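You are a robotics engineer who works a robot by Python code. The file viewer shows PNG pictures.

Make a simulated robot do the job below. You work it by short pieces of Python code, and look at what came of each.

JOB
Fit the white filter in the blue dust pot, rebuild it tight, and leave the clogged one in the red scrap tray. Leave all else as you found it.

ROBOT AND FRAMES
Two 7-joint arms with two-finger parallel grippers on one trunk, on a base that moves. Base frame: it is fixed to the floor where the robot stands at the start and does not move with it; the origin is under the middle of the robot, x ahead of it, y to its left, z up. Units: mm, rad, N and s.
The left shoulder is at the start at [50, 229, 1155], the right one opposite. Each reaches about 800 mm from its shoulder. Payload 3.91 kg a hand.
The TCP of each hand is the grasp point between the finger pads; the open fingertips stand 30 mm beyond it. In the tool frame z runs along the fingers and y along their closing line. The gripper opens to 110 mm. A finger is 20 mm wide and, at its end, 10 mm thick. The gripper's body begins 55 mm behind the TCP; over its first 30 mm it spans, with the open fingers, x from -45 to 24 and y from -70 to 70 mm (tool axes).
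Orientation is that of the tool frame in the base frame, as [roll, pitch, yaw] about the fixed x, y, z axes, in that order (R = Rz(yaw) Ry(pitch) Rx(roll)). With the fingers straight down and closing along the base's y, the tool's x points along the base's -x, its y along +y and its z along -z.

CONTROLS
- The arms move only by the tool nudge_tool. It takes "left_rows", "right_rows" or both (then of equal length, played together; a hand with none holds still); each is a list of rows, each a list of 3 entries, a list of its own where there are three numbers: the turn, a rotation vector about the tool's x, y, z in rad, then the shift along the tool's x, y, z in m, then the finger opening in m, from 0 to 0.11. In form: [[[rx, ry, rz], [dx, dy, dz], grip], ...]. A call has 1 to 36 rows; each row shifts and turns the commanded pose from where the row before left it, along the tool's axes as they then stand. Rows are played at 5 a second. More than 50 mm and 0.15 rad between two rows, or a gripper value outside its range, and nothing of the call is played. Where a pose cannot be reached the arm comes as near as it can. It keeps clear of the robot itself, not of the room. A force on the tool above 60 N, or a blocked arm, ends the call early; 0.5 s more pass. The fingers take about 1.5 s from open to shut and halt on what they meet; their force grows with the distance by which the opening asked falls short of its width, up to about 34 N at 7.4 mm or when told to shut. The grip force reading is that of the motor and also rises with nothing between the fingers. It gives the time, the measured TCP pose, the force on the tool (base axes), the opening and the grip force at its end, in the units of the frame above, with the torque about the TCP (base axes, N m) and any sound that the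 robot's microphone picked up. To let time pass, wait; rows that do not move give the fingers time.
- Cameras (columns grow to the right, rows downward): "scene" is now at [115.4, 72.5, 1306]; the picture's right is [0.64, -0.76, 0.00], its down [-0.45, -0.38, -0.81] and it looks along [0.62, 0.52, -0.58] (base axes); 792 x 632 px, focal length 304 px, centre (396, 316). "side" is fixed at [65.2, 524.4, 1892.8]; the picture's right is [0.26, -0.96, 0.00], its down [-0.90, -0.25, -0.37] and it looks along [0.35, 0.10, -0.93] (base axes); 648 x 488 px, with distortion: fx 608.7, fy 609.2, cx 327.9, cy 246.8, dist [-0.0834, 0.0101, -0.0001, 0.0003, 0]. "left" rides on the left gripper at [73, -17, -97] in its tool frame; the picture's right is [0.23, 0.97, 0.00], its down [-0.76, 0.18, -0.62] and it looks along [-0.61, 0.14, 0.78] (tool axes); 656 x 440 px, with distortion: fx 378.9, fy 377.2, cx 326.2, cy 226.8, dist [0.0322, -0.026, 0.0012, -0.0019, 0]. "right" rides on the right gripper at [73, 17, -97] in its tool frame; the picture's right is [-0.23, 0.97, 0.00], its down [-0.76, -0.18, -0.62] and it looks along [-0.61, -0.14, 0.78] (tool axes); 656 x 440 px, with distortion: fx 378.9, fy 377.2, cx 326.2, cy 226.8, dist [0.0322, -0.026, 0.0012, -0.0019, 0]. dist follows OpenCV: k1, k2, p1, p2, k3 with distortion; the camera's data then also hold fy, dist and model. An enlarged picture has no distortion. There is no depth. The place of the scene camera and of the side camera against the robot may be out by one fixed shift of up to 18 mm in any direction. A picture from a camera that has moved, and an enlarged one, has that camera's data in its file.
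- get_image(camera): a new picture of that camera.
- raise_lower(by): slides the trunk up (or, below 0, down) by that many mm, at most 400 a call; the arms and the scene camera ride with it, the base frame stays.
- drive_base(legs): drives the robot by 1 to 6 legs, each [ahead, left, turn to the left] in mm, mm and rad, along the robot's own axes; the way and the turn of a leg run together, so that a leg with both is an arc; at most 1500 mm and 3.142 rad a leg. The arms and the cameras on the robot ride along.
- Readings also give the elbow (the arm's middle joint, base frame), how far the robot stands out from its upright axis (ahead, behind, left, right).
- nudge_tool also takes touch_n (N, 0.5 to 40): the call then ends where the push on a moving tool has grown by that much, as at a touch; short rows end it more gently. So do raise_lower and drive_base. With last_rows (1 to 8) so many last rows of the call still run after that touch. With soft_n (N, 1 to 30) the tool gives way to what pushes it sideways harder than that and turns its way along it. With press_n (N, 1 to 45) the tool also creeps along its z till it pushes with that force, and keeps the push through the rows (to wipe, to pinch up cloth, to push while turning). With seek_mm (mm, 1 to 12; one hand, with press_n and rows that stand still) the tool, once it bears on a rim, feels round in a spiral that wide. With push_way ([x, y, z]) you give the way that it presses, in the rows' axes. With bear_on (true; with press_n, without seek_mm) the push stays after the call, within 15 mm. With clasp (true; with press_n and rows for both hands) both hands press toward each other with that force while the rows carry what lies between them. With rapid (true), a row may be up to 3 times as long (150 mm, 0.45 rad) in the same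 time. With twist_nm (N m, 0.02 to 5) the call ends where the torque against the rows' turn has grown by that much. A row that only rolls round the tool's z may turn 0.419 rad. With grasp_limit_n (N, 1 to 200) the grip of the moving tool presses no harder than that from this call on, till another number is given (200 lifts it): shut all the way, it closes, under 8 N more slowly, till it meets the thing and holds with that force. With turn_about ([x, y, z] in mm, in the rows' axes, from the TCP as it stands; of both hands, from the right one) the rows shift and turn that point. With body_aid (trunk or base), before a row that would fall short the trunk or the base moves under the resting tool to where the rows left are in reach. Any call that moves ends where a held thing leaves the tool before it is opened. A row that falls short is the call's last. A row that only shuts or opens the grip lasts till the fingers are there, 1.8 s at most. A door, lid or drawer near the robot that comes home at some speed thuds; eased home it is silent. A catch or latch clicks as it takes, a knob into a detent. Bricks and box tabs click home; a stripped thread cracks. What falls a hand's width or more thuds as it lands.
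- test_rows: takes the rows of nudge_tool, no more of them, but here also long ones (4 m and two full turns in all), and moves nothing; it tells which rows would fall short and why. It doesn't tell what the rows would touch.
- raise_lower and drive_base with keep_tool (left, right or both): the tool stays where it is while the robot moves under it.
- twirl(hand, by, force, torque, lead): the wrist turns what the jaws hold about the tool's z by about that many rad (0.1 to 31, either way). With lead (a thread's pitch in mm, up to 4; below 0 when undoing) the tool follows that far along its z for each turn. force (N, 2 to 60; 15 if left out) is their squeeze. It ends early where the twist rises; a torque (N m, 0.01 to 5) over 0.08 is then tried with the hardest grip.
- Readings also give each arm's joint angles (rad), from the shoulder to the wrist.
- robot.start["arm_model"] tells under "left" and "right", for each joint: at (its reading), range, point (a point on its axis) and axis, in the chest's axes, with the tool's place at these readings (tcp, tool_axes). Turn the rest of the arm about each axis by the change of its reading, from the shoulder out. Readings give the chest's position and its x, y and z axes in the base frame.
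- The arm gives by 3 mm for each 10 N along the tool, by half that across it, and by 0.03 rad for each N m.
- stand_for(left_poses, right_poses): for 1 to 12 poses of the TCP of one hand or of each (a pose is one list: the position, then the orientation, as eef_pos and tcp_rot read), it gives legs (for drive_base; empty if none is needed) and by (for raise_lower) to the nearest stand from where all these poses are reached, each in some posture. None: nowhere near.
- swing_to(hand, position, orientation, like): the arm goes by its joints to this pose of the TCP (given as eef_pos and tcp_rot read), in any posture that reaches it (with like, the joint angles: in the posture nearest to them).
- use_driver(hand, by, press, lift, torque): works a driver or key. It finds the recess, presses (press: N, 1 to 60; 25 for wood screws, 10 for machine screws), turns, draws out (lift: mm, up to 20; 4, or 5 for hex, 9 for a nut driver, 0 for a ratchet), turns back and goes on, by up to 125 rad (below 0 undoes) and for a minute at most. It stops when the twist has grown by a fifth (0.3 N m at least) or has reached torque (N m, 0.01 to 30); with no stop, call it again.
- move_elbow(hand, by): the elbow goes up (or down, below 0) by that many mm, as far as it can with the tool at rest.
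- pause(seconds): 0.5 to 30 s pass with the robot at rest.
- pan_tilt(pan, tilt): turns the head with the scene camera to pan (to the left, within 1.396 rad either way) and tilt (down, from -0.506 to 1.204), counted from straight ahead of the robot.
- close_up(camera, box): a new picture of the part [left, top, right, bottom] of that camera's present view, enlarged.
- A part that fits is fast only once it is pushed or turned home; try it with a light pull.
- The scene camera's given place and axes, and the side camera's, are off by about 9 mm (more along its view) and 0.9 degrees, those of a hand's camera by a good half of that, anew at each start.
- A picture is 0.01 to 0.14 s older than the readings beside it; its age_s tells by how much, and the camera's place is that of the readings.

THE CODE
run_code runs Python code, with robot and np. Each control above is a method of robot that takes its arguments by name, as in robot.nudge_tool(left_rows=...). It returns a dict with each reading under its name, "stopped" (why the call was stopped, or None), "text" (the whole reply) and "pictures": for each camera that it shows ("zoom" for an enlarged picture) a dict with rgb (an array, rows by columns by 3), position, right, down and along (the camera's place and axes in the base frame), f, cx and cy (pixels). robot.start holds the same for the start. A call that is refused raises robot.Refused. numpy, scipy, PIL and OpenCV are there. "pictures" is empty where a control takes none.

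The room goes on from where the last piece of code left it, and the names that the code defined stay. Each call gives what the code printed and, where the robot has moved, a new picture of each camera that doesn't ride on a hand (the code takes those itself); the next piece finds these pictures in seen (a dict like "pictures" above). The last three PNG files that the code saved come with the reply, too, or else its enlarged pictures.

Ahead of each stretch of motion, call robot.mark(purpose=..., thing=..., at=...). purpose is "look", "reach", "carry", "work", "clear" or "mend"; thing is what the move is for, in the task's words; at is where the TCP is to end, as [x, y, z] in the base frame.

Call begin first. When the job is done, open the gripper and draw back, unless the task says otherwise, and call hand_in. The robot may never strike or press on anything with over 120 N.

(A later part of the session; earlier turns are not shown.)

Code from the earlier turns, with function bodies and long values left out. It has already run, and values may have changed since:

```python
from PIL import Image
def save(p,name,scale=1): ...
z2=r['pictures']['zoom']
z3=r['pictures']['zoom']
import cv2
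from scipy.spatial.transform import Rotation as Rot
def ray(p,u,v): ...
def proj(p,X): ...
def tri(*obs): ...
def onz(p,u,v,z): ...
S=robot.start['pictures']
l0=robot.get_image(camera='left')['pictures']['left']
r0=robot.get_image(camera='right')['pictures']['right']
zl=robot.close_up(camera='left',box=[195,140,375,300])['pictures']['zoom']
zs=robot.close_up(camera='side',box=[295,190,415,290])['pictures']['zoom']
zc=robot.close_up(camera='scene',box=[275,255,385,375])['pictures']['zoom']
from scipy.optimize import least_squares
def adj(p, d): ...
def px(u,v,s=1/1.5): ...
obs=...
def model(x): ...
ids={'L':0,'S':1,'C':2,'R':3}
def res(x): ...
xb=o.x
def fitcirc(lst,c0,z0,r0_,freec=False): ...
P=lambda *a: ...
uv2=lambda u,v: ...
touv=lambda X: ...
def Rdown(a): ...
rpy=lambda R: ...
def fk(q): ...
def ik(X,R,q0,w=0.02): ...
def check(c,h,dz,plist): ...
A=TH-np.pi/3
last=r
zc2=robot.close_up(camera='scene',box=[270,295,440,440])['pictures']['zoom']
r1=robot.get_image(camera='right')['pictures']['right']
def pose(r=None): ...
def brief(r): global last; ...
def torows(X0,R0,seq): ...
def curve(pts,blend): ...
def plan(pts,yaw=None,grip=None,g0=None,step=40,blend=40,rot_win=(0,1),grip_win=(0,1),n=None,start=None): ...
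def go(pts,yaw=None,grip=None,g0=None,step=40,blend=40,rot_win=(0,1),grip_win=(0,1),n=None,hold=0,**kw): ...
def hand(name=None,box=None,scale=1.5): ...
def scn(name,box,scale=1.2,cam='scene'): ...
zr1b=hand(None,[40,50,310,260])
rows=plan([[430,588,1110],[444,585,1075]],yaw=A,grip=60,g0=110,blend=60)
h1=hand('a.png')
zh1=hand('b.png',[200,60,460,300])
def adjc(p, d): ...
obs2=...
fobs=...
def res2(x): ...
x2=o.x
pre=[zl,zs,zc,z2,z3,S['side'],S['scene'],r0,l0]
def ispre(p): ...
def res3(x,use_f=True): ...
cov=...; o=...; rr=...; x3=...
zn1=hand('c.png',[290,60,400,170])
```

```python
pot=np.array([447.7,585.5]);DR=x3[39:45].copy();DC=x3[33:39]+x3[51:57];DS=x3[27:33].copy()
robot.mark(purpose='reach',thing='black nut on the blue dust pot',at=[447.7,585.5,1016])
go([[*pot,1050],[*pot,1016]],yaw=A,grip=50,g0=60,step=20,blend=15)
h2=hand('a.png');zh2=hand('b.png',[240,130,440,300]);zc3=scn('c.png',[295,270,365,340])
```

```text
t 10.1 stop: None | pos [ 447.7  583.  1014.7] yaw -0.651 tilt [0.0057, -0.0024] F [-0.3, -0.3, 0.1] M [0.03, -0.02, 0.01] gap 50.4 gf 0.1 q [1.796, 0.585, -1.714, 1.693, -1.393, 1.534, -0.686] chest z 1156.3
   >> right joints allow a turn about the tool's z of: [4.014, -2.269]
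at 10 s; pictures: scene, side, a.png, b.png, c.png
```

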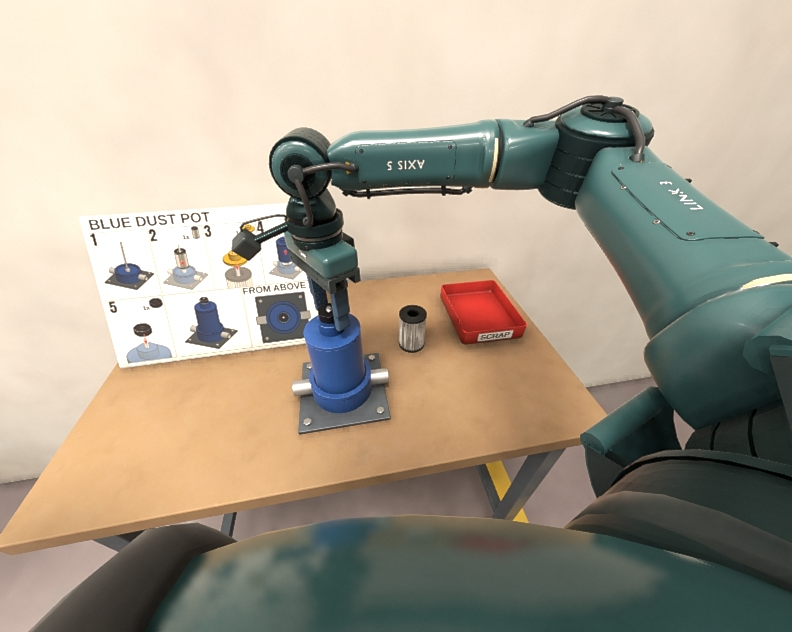

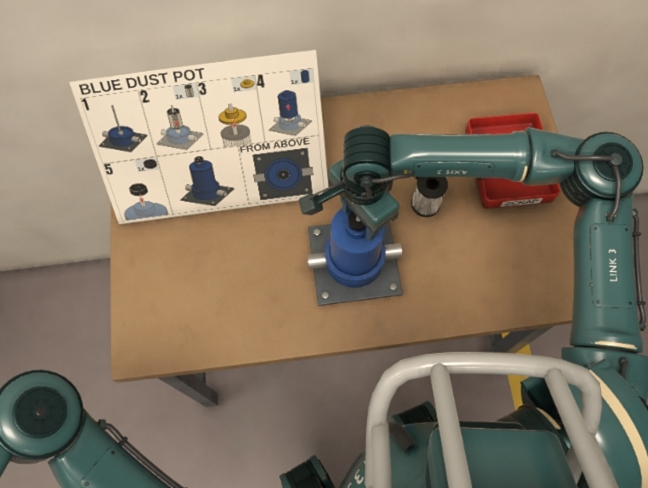

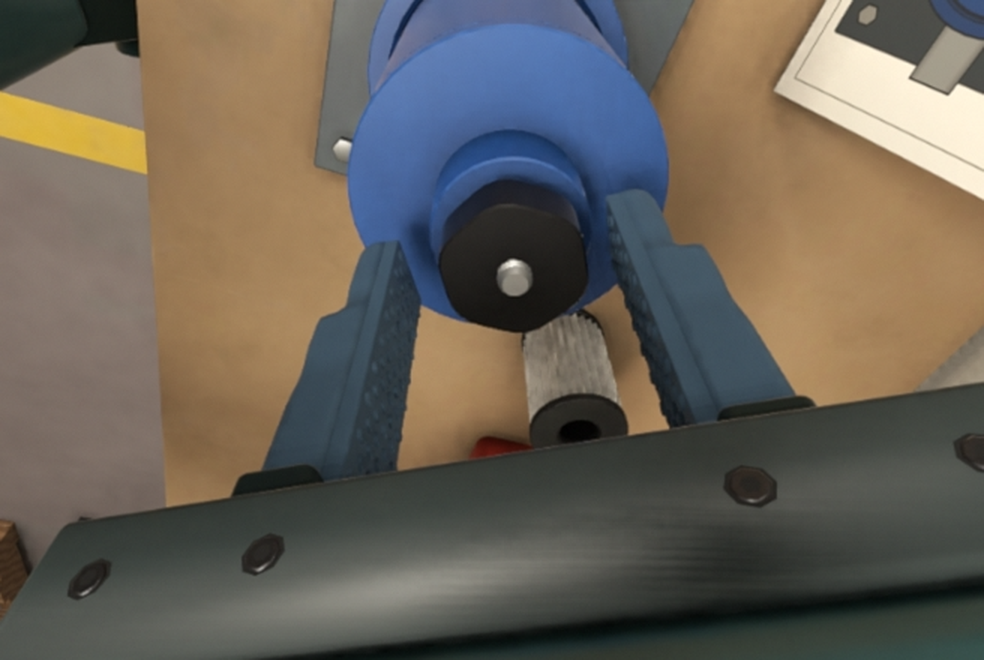

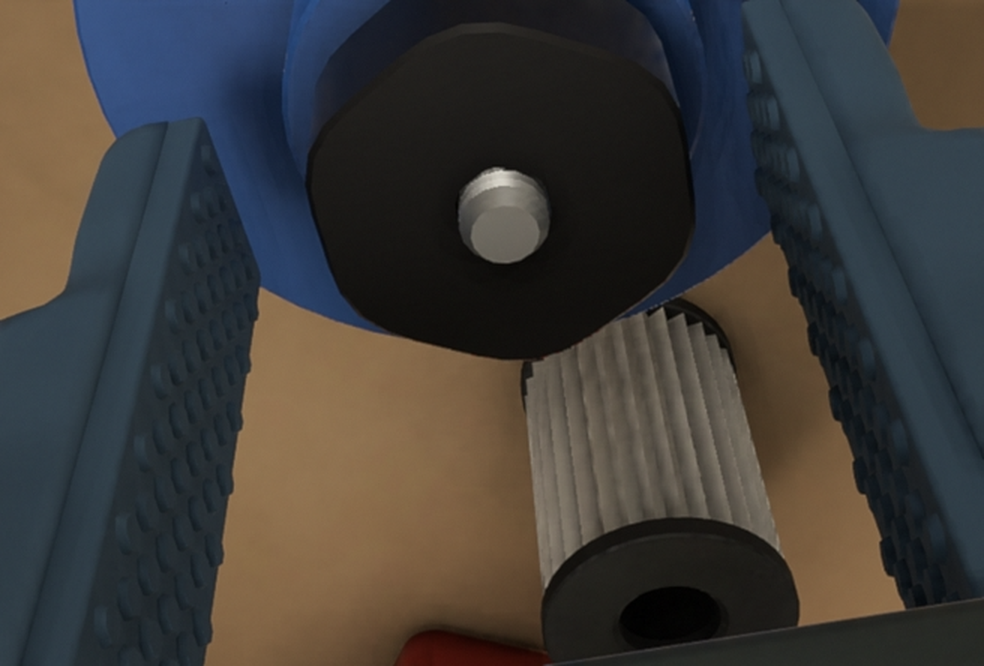

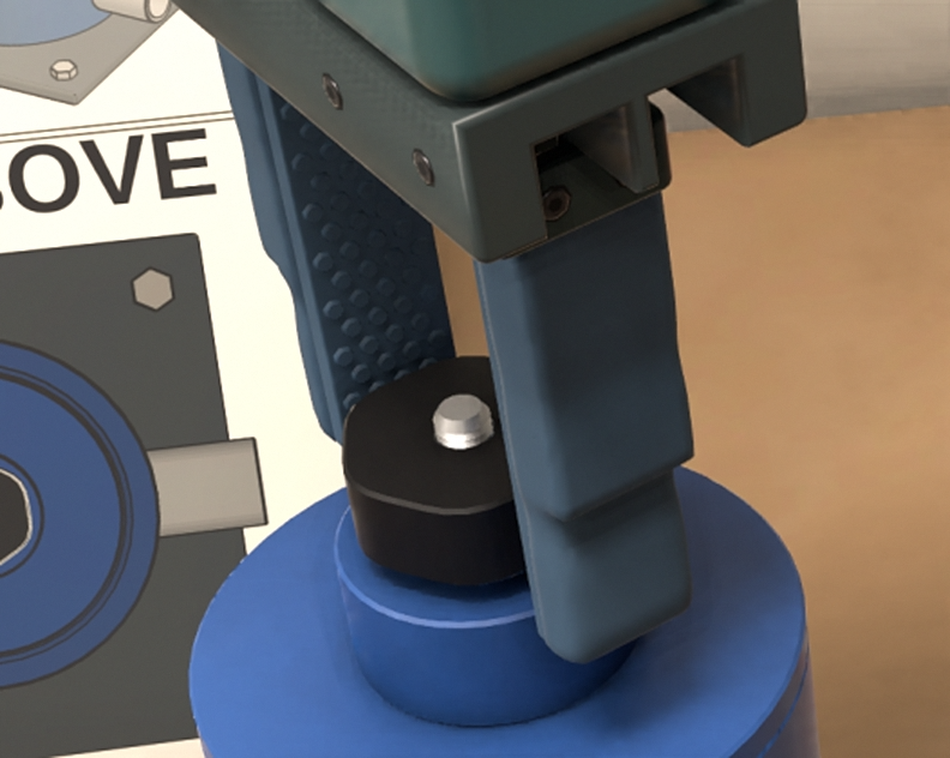

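```python
for p in (r1,h1,h2):
    X,R=p['tcp'];B=np.stack([p['right'],p['down'],p['along']],1)
    print(R.T@(p['position']-X),(R.T@B).round(4).T.tolist())
obs2+=[('R',zn1,'stud',px(467,408)),('R',zh2,'stud',px(504,234)),('R',h2,'card',px(775,90)),('R',h2,'cNR',px(314,163)),('C',zc3,'stud',px(461,409,1/1.2))]
fobs+=[(zh2,50.4,1,-1,px(205,117)),(zh2,50.4,-1,-1,px(261,275)),(h2,50.4,1,1,px(607,196))]
o=least_squares(res3,x3,x_scale='jac',loss='soft_l1');x3=o.x
print(o.cost,x3[:12],x3[45:48],'odo',x3[48:50],np.degrees(x3[50]))
for c,i in ids.items():print(c,x3[21+6*i:24+6*i],np.degrees(x3[24+6*i:27+6*i]))
rr=res3(x3)
for i,(c,p,n,uv) in enumerate(obs2):
    if np.abs(rr[2*i:2*i+2]).max()>1.2: print('  big',i,c,n,rr[2*i:2*i+2])
print(rr[2*len(obs2):2*len(obs2)+2*len(fobs)].reshape(-1,2).T)
DR=x3[39:45].copy();DC=x3[33:39]+x3[51:57];DS=x3[27:33].copy()
H=adjc(zh2,DR);X,R=pose()
for z in (1002,1004,1006): Y=onz(H,*px(504,234),z);print(z,Y,'tool',R.T@(Y-X))
H1=adjc(zn1,DR);H2=adjc(h2,DR);C3=adjc(zc3,DC);pc=x3[:2]
Q=lambda *a:[px(*q,1/1.2) for q in a]
print('knob top',fitcirc([(H1,P((460,44),(217,270),(703,270))),(H2,P((508,157),(432,228),(589,225))),(C3,Q((337,550),(470,626)))],pc,985,20))
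print('nut top',fitcirc([(H1,P((440,160),(248,350),(480,583),(682,410))),(C3,Q((343,440),(450,511),(465,356)))],pc,1000,18))
print('bowl top',fitcirc([(H1,P((460,645),(941,140))),(H2,P((510,24),(348,185),(669,165))),(C3,Q((190,670),(806,620)))],pc,965,44))
```

```text
[ 73.32  15.59 -97.74] [[-0.2265, 0.974, -0.0015], [-0.7606, -0.1778, -0.6245], [-0.6085, -0.1403, 0.781]]
[ 71.68  16.61 -98.43] [[-0.2262, 0.9741, 0.0015], [-0.762, -0.1759, -0.6234], [-0.6069, -0.1422, 0.782]]
[ 72.49  16.42 -98.61] [[-0.227, 0.9739, -0.0003], [-0.7613, -0.1776, -0.6237], [-0.6075, -0.1414, 0.7817]]
33.56677246098749 [ 447.8   585.25    0.39   63.99   79.55  811.39  805.41 1003.14  797.57  600.6   477.15  887.22] [ 9.33 29.87  0.45] odo [-2.26 -0.95] 0.1509504892338396
L [-0.77  0.12  2.5 ] [ 0.21 -0.06  0.05]
S [-3.26 10.53 -7.34] [-0.33 -0.27  0.23]
C [ -6.52  15.61 -12.61] [1.09 0.15 0.11]
R [-5.32  0.16  2.18] [-0.21  0.52  0.  ]
  big 32 C stud [ 0.04 -1.32]
  big 34 C cNL [0.33 1.47]
  big 52 R stud [-1.55 -0.95]
  big 53 R stud [1.88 0.59]
  big 55 R cNR [0.58 1.53]
[[ 0.52  0.44  1.35  1.12  0.61  1.29 -0.23 -0.55 -1.02 -0.72 -0.29 -0.82]
 [ 1.08  0.93  0.87  0.85  1.74  1.53 -1.48 -1.33 -1.39 -0.11 -0.83  0.25]]
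1002 [ 448.03  584.61 1002.  ] tool [ 0.79  1.46 12.7 ]
1004 [ 447.09  585.54 1004.  ] tool [ 2.09  1.64 10.69]
1006 [ 446.14  586.48 1006.  ] tool [3.4  1.81 8.68]
knob top (array([980.67,  20.61]), array([ 0.1, -0.2,  0.5,  0.5,  0. , -0.8,  0. , -0.3]))
nut top (array([999.23,  17.43]), array([ 0.4, -0.3,  0.1,  0.3, -0.5,  0. ,  0.1]))
bowl top (array([960.69,  45.02]), array([ 0.1,  0. ,  0.1,  0.2, -0.3, -0.1, -0.1]))
at 10 s; pictures: none, as the robot has not moved
```

```python
g=robot.get_image(camera='right');print(g.keys());print(g['text'])
p=g['pictures']['right'];print(p['position'],h2['position'],zh2['position'])
print(last['text'])
print(robot.test_rows(right_rows=[[[0,0,0],[0,0,0],0.05]]))
```

```text
dict_keys(['stopped', 'text', 'taken', 'pictures'])
taken
[ 399.4  640.2 1112.9] [ 399.4  640.2 1112.9] [ 399.4  640.2 1112.9]
time: 10.1
left_eef_pos: [-240.6, 910.3, 1196.3]
left_tcp_rot: [-3.141, 0.002, -2.429]
left_contact_force: [0.3, 0.1, -0.1]
left_moment: [0.01, -0.01, 0.02]
left_finger_gap: 109.9
left_grip_force: 0.2
left_joint angles: [1.965, 0.295, 1.014, 1.723, 1.107, 1.911, 0.935]
left_elbow: [27.3, 832.4, 1280.1]
right_eef_pos: [447.7, 583.0, 1014.7]
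right_tcp_rot: [3.14, 0.006, 2.491]
right_contact_force: [-0.3, -0.3, 0.1]
right_moment: [0.03, -0.02, 0.01]
right_finger_gap: 50.4
right_grip_force: 0.1
right_joint angles: [1.796, 0.585, -1.714, 1.693, -1.393, 1.534, -0.686]
right_elbow: [498.4, 287.2, 1211.7]
right joints allow a turn about the tool's z of: [4.014, -2.269]
trunk travel left (down, up): [-375.0, 128.0]
robot x, y, heading: [9.8, 374.6, 0.716]
stands out: [529.0, 295.0, 641.0, 447.0]
chest position: [8.6, 371.8, 1156.3]
chest axes: [[0.7558, 0.6548, 0.0], [-0.6548, 0.7558, 0.0001], [0.0, -0.0001, 1.0]]
head pan, tilt: [-0.501, 0.721]
{'stopped': None, 'text': 'every row is in reach', 'every row is in reach': '', 'pictures': {}}
at 10 s; pictures: scene, side
```

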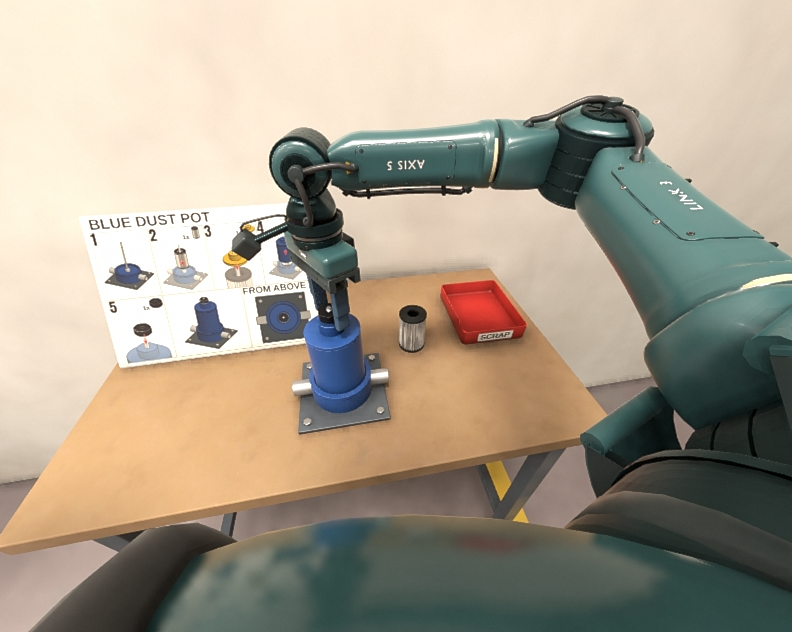

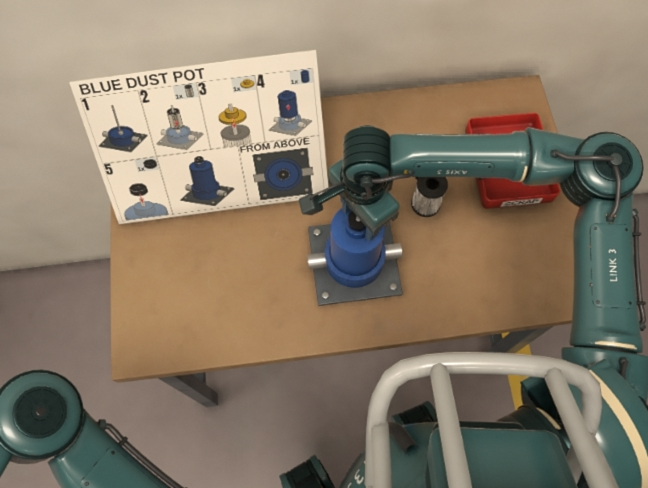

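```python
CT=np.array([73,17,-97.3]);az=np.arctan2(17,73);el=np.arcsin(0.6238)
BT=np.stack([[-np.sin(az),np.cos(az),0],[-np.cos(el)*np.cos(az),-np.cos(el)*np.sin(az),-np.sin(el)],[-np.sin(el)*np.cos(az),-np.sin(el)*np.sin(az),np.cos(el)]],1)
def camtcp(p):
    B=np.stack([p['right'],p['down'],p['along']],1);U,_,Vt=np.linalg.svd(B);R=U@Vt@BT.T
    return np.array(p['position'])-R@CT,R
def toolcam(p,d=None):
    q=dict(p);q['position']=CT;q['right'],q['down'],q['along']=BT.T
    return adjc(q,DR if d is None else d)
shots={}
def sid(p): return shots.setdefault(tuple(np.round(p['position'],1)),len(shots))
for c,p,n,uv in obs2:
    if c=='R': sid(p)
NS=len(shots)
def res4(x):
    P_=model(x);r=[]
    od=x[48:51];Ro=Rot.from_euler('z',od[2]).as_matrix();c0=np.array([10,375,0.])
    for c,p,n,uv in obs2:
        d=x[21+6*ids[c]:27+6*ids[c]];X=P_[n]
        if ispre(p): X=Ro@(X-c0)+c0+np.r_[od[:2],0]
        if c=='C' and not ispre(p): d=d+x[51:57]
        if c=='R': d=d+x[57+6*sid(p):63+6*sid(p)]
        r+=list((proj(adjc(p,d),X)[0]-np.array(uv))/1.0)
    w,zt,e=x[45:48];d=x[39:45]
    for p,g,sx,sy,uv in fobs:
        r+=list((proj(toolcam(p,d),[sx*w,sy*(g/2+e),zt])[0]-np.array(uv))/(p['f']/700))
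    for c,i in ids.items():
        d=x[21+6*i:27+6*i];k=0.55 if c in'LR' else 1.3
        r+=list(d[:3]/(6*k))+list(d[3:]/(0.009*k))
    r+=[(w-10)/1,(zt-30)/.7,e/1]+list(od/[5,5,.01])+list(x[51:57]/[3,3,3,.005,.005,.005])+list((x[57:].reshape(-1,6)/[.5,.5,.5,.0015,.0015,.0015]).ravel())
    return np.array(r)
o=least_squares(res4,np.r_[x3,np.zeros(6*NS)],x_scale='jac',loss='soft_l1');x4=o.x
print(o.cost,x4[:12],x4[45:48]);print(x4[57:].reshape(-1,6)*[1,1,1,1e3,1e3,1e3])
rr=res4(x4);print(rr[2*len(obs2):2*len(obs2)+2*len(fobs)].reshape(-1,2).T)
DR=x4[39:45].copy();DC=x4[33:39]+x4[51:57];DS=x4[27:33].copy();print(DR[:3],np.degrees(DR[3:]))
cov=np.linalg.inv(o.jac.T@o.jac);print(np.sqrt(np.diag(cov))[:12])
X,R=camtcp(h2);print('tcp by cam',X,'stud in tool',R.T@(np.r_[x4[:2],x4[7]]-X))
T2=toolcam(zh2)
for z in (10,12,14): print(onz(T2,*px(504,234),z))
Tn=toolcam(h2)
print('knob',fitcirc([(Tn,P((508,157),(432,228),(589,225),(460,178),(560,176)))],np.array([0,0.]),35,20,True))
```

```text
27.017936921778677 [ 446.72  585.35    0.39   63.73   79.21  815.75  809.81 1006.56  801.46  598.88  477.62  891.27] [ 9.51 30.05  0.99]
[[ 0.04  0.09  0.02 -0.42  0.15  0.11]
 [ 0.03 -0.08  0.04  0.35  0.35 -0.19]
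 [-0.26 -0.16 -0.06  0.19 -0.21  0.55]
 [ 0.29  0.18  0.02 -0.6   0.14 -0.33]]
[[ 0.    0.08  0.44 -0.07 -0.8   0.71  1.08  0.47  0.14 -1.18 -0.41 -0.77]
 [ 0.13  0.15 -0.62 -0.05 -0.81 -0.61  0.27  0.39 -0.    0.41 -0.29  0.96]]
[-6.23  1.26 -0.09] [-0.3   0.59  0.05]
[0.7  0.56 0.   0.27 0.33 1.91 1.93 1.36 2.67 1.34 0.99 1.83]
tcp by cam [ 447.75  582.25 1016.  ] stud in tool [2.76 1.82 9.43]
[ 2.75  1.51 10.  ]
[ 1.44  1.34 12.  ]
[ 0.14  1.17 14.  ]
knob (array([-98.16,   0.  ,  73.5 ,  10.72]), array([-0., -0., -0., -0., -0.]))
at 10 s; pictures: none, as the robot has not moved
```

```python
def overlay(p,name,lines,scale=1.5,pts=[]):
    im=cv2.resize(np.asarray(p['rgb']).astype(np.uint8),None,fx=scale,fy=scale,interpolation=cv2.INTER_CUBIC)
    for L,col in lines:
        uv=(proj(p,np.array(L))+.5)*scale-.5
        cv2.polylines(im,[np.round(uv*16).astype(np.int32)],False,col,1,cv2.LINE_AA,4)
    Image.fromarray(im).save(name)
def circ(c,z,r): 
    t=np.linspace(0,2*np.pi,61);return np.stack([c[0]+r*np.cos(t),c[1]+r*np.sin(t),z+0*t],1)
def fingers(X,R,g,w=9.5,e=1.0):
    return [([X+R@[sx*w,sy*(g/2+e),z] for sx,z in((1,-45),(1,30),(-1,30),(-1,-45))],(255,255,0)) for sy in(1,-1)]
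pc=x4[:2]
C3=adjc(zc3,DC)
print('knob top',fitcirc([(adjc(zn1,DR),P((460,44),(217,270),(703,270))),(adjc(h2,DR),P((508,157),(432,228),(589,225))),(C3,Q((337,550),(470,626)))],pc,985,20))
ln=fingers(X,R,50.4)+[(circ(pc,x4[7],3),(255,0,0)),(circ(pc,984.5,20.5),(255,0,0)),(circ(pc,964.5,44.5),(255,0,0))]
overlay(C3,'a.png',ln);overlay(adjc(h2,DR),'b.png',ln,2)
```

```text
knob top (array([984.16,  20.49]), array([-0. , -0.3,  0.7,  0.6,  0. , -0.8,  0.1, -0.2]))
at 10 s; pictures: a.png, b.png
```

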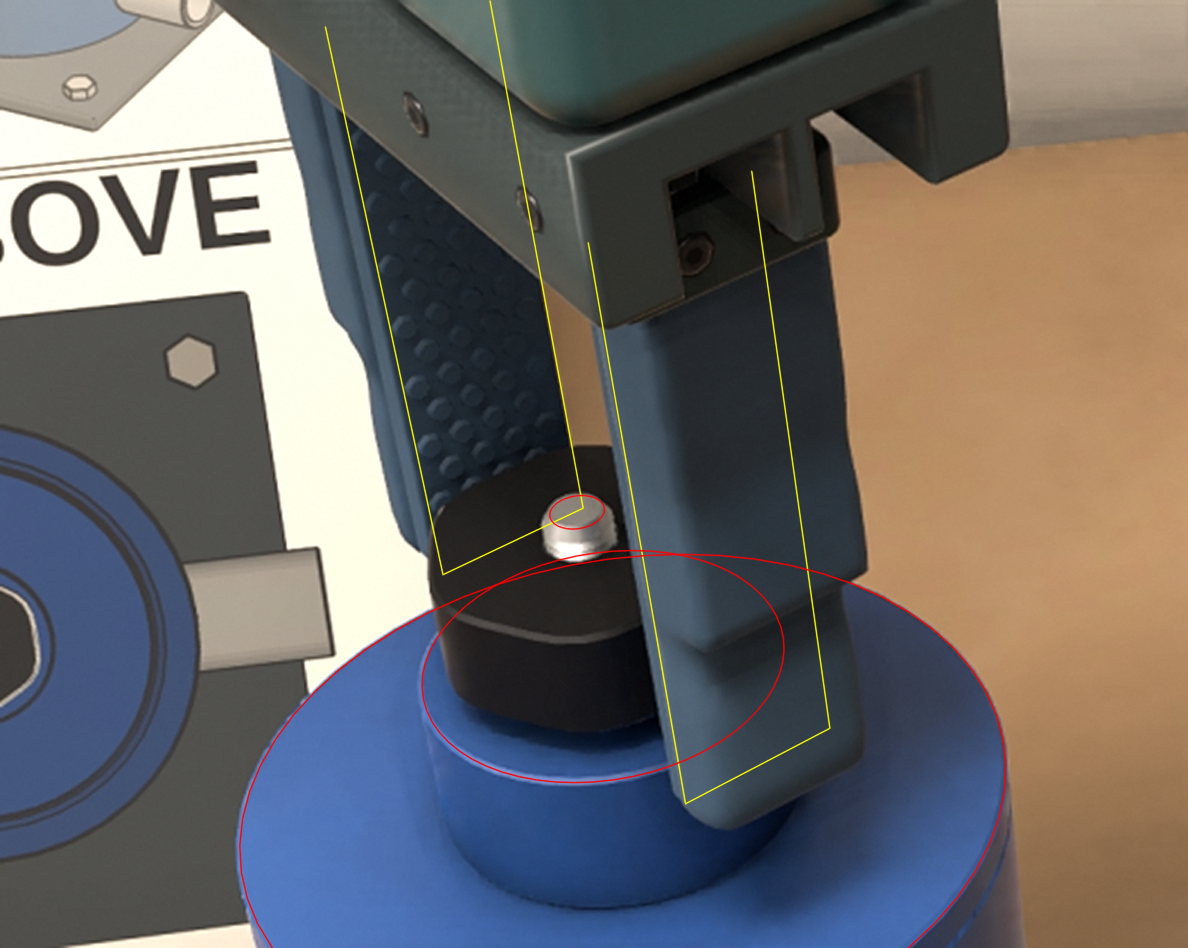

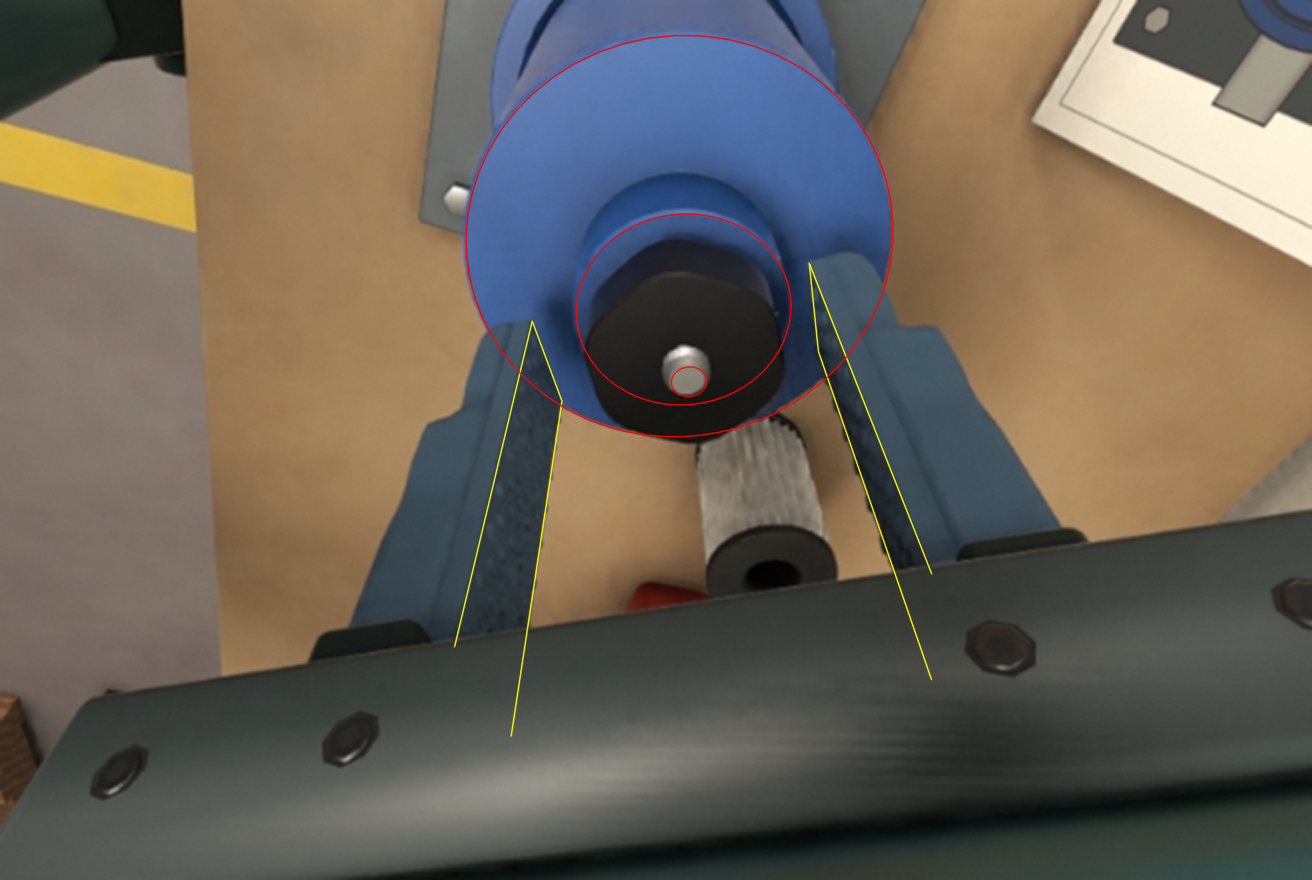

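```python
pot=np.array([446.8,585.3]);ZST=1006.5;ZT=801.5
def best():
    p=robot.get_image(camera='right')['pictures']['right'];X,R=camtcp(p);X2,R2=pose()
    return 0.75*X+0.25*X2, R@Rot.from_rotvec(0.25*Rot.from_matrix(R.T@R2).as_rotvec()).as_matrix()
def go(pts,yaw=None,grip=None,g0=None,step=40,blend=40,rot_win=(0,1),grip_win=(0,1),n=None,hold=0,test=False,**kw):
    rows=plan(pts,yaw,grip,g0,step,blend,rot_win,grip_win,n,start=best())+[[[0,0,0],[0,0,0],grip/1000]]*hold
    if test:
        t=robot.test_rows(right_rows=rows)['text']
        if 'every row' not in t: raise RuntimeError(t)
    r=brief(robot.nudge_tool(right_rows=rows,**kw));X,R=best();print('   best',X,np.round(R[:2,2],4).tolist());return r
robot.mark(purpose='reach',thing='black nut on the blue dust pot',at=[*map(float,pot),1017.5])
go([[*pot,1017.5]],yaw=A,grip=42,g0=50,n=2)
zh3=hand('a.png',[240,130,440,300])
T=toolcam(zh3);X,R=best();print(R.T@(np.r_[pot,ZST]-X),(proj(T,[0,0,X[2]-ZST])+.5)*1.5)
```

```text
t 10.8 stop: None | pos [ 446.8  587.  1018. ] yaw -0.661 tilt [-0.0008, -0.0027] F [-0.1, 0.2, 0.6] M [0.02, 0.02, 0.02] gap 42.4 gf 0.0 q [1.796, 0.572, -1.709, 1.672, -1.381, 1.541, -0.684] chest z 1156.3
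   >> right joints allow a turn about the tool's z of: [4.014, -2.269]
   best [ 448.07  586.67 1017.91] [-0.004, -0.0022]
[ 0.14 -1.81 11.42] [[493.16 254.24]]
at 11 s; pictures: scene, side, a.png
```

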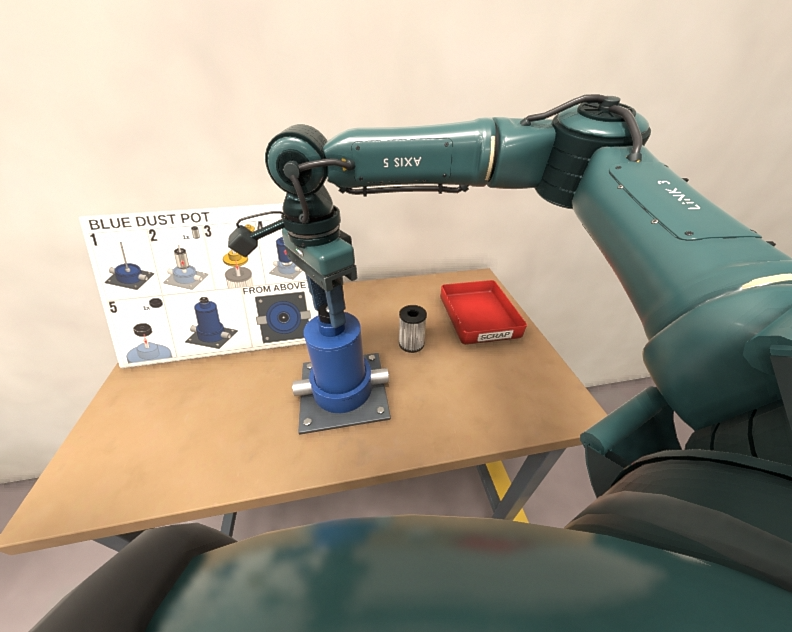

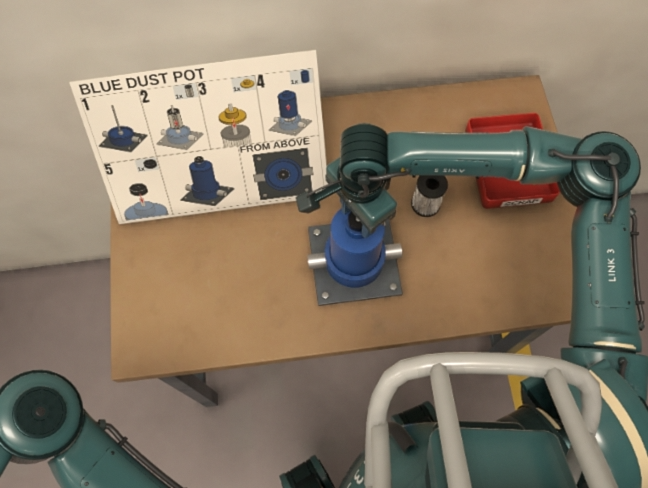

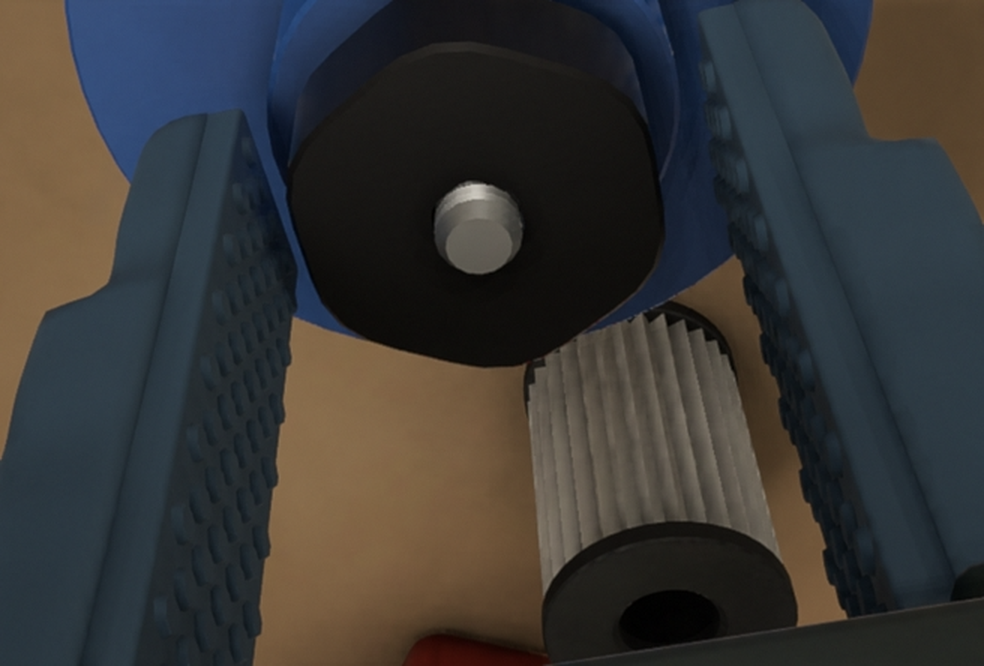

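```python
robot.mark(purpose='work',thing='black nut (unscrew)',at=[*map(float,pot),1024])
brief(robot.nudge_tool(right_rows=[[[0,0,0],[0.0003,-0.0013,0],0.036],[[0,0,0],[0,0,0],0.0]]))
print(best()[0])
r=robot.twirl(hand='right',by=-31,force=20,torque=1.5,lead=-1.25);brief(r);print(best()[0])
zh4=hand('a.png',[240,130,440,300]);zc4=scn('b.png',[295,270,365,340])
```

```text
t 11.5 stop: None | pos [ 446.2  584.5 1017.5] yaw -0.661 tilt [-0.0008, -0.0027] F [2.8, 0.1, -0.2] M [-0.01, 0.02, -0.04] gap 35.0 gf 34.3 q [1.815, 0.571, -1.731, 1.677, -1.365, 1.527, -0.682] chest z 1155.5
   >> right joints allow a turn about the tool's z of: [4.014, -2.269]
[ 445.73  585.4  1017.7 ]
t 84.2 stop: None | pos [ 446.3  585.5 1021.4] yaw 1.263 tilt [0.0009, -0.0024] F [-0.4, 0.1, 0.0] M [0.01, 0.01, -0.05] gap 54.1 gf 0.1 q [1.522, 0.564, -1.328, 1.681, -1.592, 1.792, -2.58] chest z 1155.5
   >> fingers rolled: -17.628
   >> strokes: 7
[ 447.26  585.91 1022.36]
at 84 s; pictures: scene, side, a.png, b.png
```

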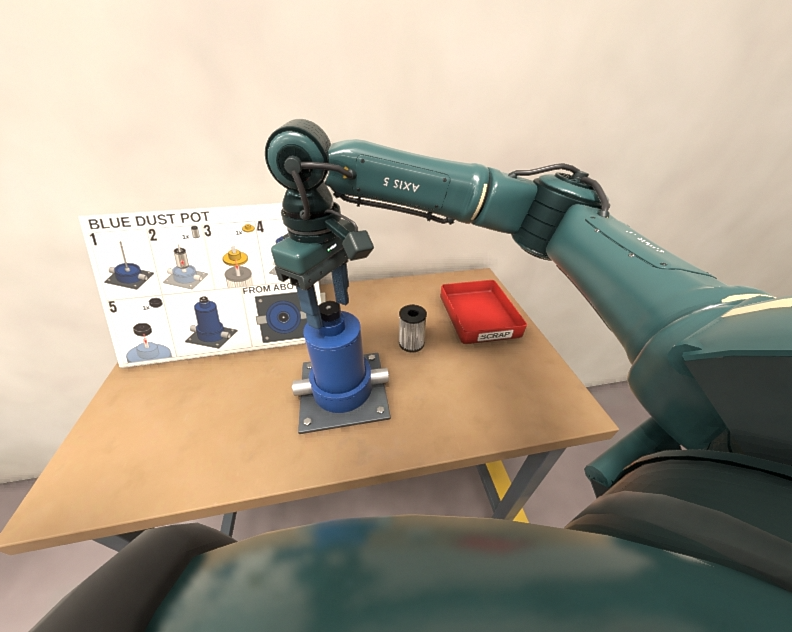

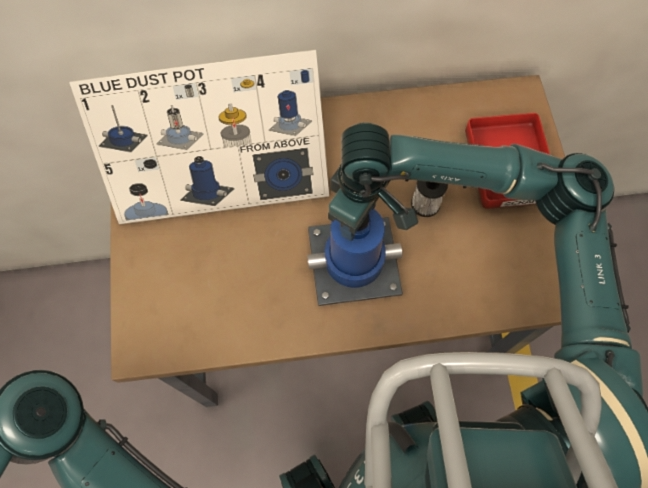

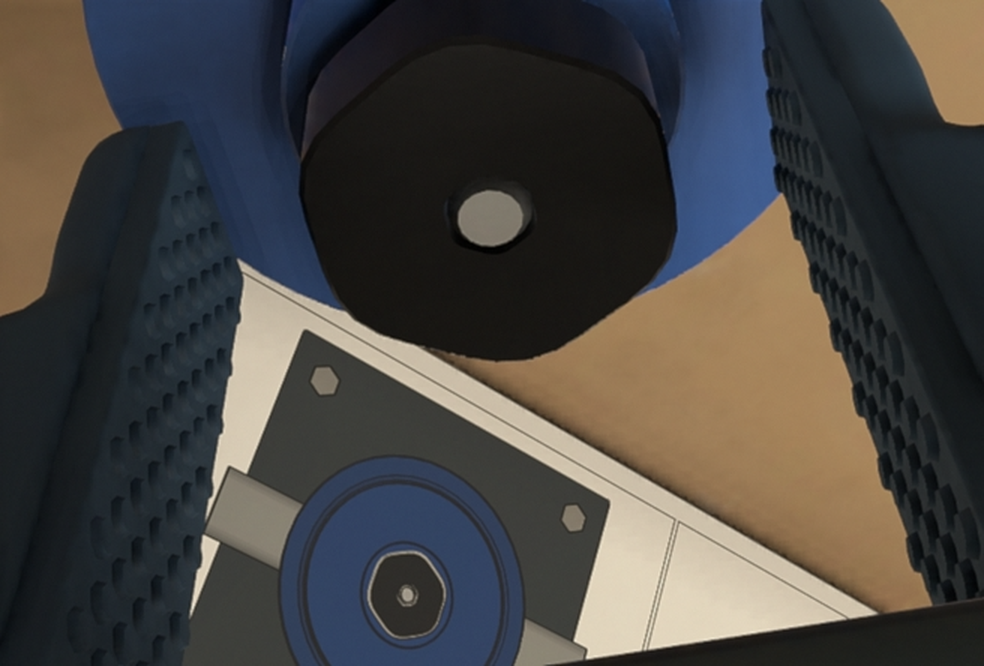

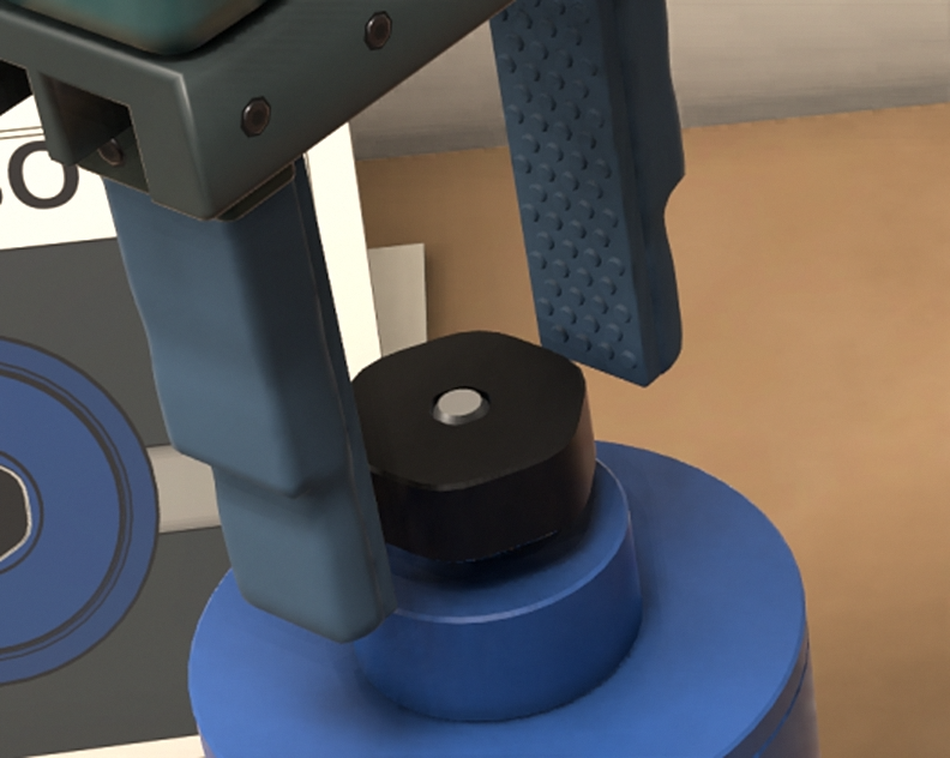

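```python
tot=-17.628
r=robot.twirl(hand='right',by=-31,force=15,lead=-1.25);brief(r);print(best()[0]);tot+=r['fingers rolled'];print(tot)
zh5=hand('a.png',[240,130,440,300]);zc5=scn('b.png',[295,270,365,340])
```

```text
t 127.6 stop: it has come off its thread and is still held | pos [ 447.5  585.1 1028.2] yaw 1.264 tilt [0.0012, 0.0017] F [0.6, 0.1, -0.5] M [0.0, 0.02, 0.0] gap 35.1 gf 12.9 q [1.56, 0.569, -1.363, 1.676, -1.559, 1.772, -2.585] chest z 1156.3
   >> fingers rolled: -9.425
   >> strokes: 4
   >> stopped: it has come off its thread and is still held
[ 446.78  584.97 1028.57]
-27.053
at 128 s; pictures: scene, side, a.png, b.png
```

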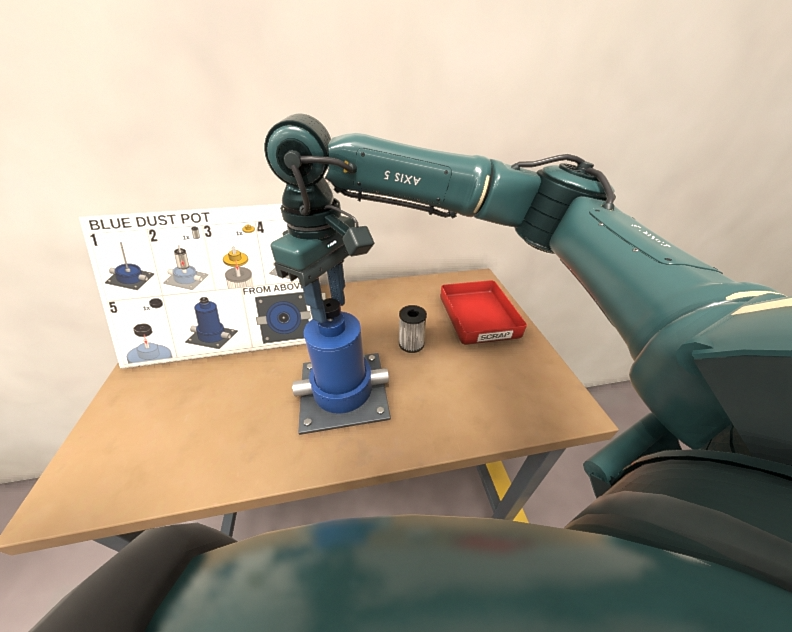

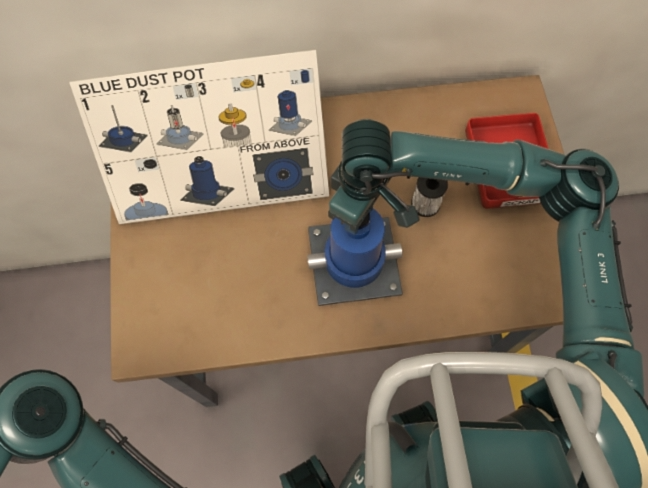

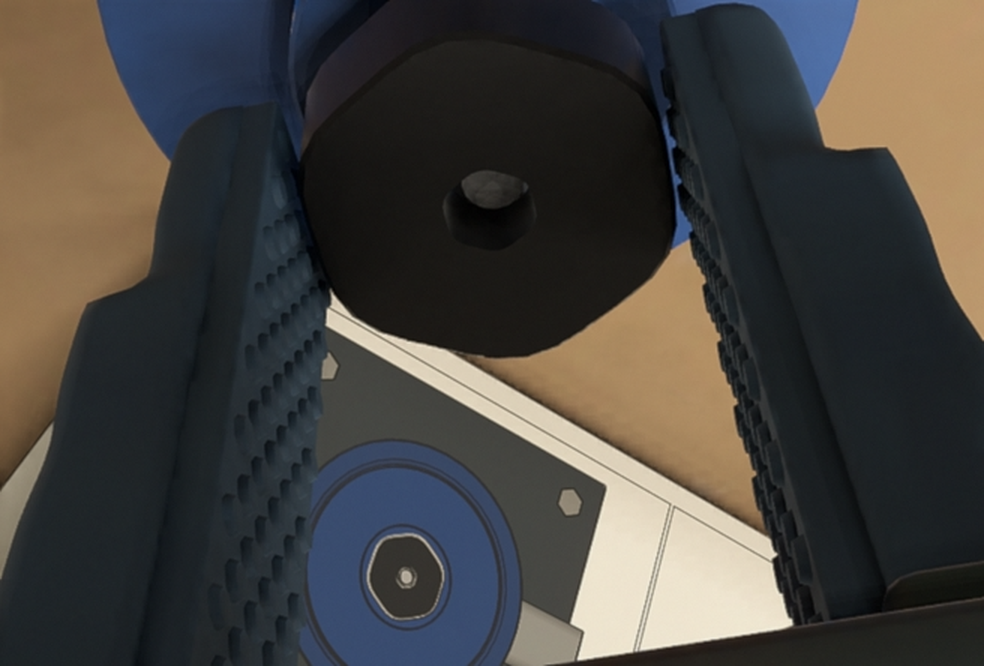

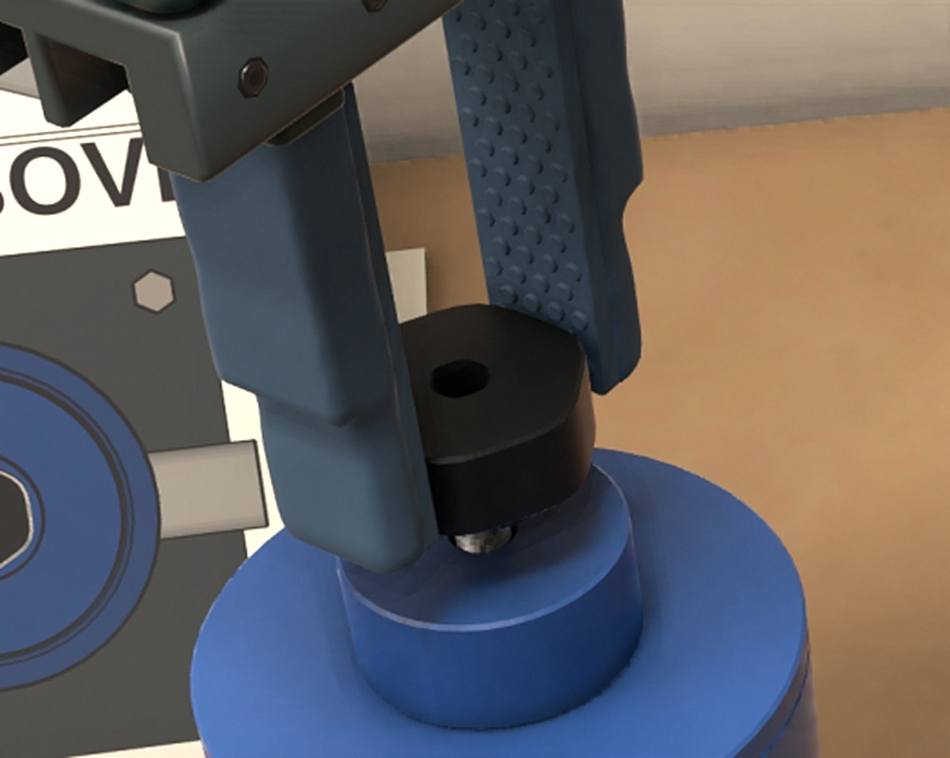

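```python
CMD=best()
def go(pts,yaw=None,grip=None,g0=None,step=40,blend=40,rot_win=(0,1),grip_win=(0,1),n=None,hold=0,test=False,k=0.35,**kw):
    global CMD
    rows=plan(pts,yaw,grip,g0,step,blend,rot_win,grip_win,n,start=CMD)+[[[0,0,0],[0,0,0],grip/1000]]*hold
    if test:
        t=robot.test_rows(right_rows=rows)['text']
        if 'every row' not in t: raise RuntimeError(t)
    r=brief(robot.nudge_tool(right_rows=rows,**kw));X,R=best()
    Xc=np.array(pts[-1],float);Rc=CMD[1] if yaw is None else Rdown(yaw)
    print('   best',X,np.round(R[:2,2],4).tolist(),'err',X-Xc)
    if r['stopped'] or 'press_n' in kw or 'soft_n' in kw: CMD=(X,R)
    else: CMD=(Xc+k*(X-Xc),Rc@Rot.from_rotvec(k*Rot.from_matrix(Rc.T@R).as_rotvec()).as_matrix())
    return r
NUT=uv2(555,215);print(NUT)
robot.mark(purpose='carry',thing='black nut',at=[*map(float,NUT),836])
X=CMD[0]
r=go([[X[0],X[1],1050]],grip=0,step=8,touch_n=8,k=0)
if not r['stopped']:
    go([[X[0],X[1],1075],[*(NUT+[0,20]),1040],[*NUT,900],[*NUT,846]],yaw=0.3,grip=0,blend=[25,90,40],rot_win=(0.05,0.8),test=True)
    hn=hand('a.png');scn('b.png',[380,370,520,490])
```

```text
[431.58 409.86]
t 129.1 stop: None | pos [ 446.8  584.8 1050.7] yaw 1.264 tilt [0.0012, 0.0017] F [0.4, -0.5, 0.1] M [0.0, 0.0, 0.01] gap 34.7 gf 32.4 q [1.66, 0.567, -1.414, 1.653, -1.478, 1.768, -2.588] chest z 1153.2
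   >> right joints allow a turn about the tool's z of: [5.585, -0.349]
   best [ 447.49  584.68 1051.21] [0.0001, -0.0008] err [ 0.71 -0.28  1.21]
t 131.9 stop: None | pos [431.4 411.4 846.4] yaw 0.305 tilt [-0.0018, -0.0043] F [-0.2, 0.5, 0.0] M [0.01, -0.02, 0.0] gap 34.7 gf 32.3 q [1.222, 1.115, -1.611, 2.175, -1.901, 1.375, -1.637] chest z 1155.6
   >> right joints allow a turn about the tool's z of: [4.712, -1.396]
   best [431.64 409.72 848.26] [-0.0014, -0.0047] err [ 0.05 -0.14  2.26]
at 132 s; pictures: scene, side, a.png, b.png
```

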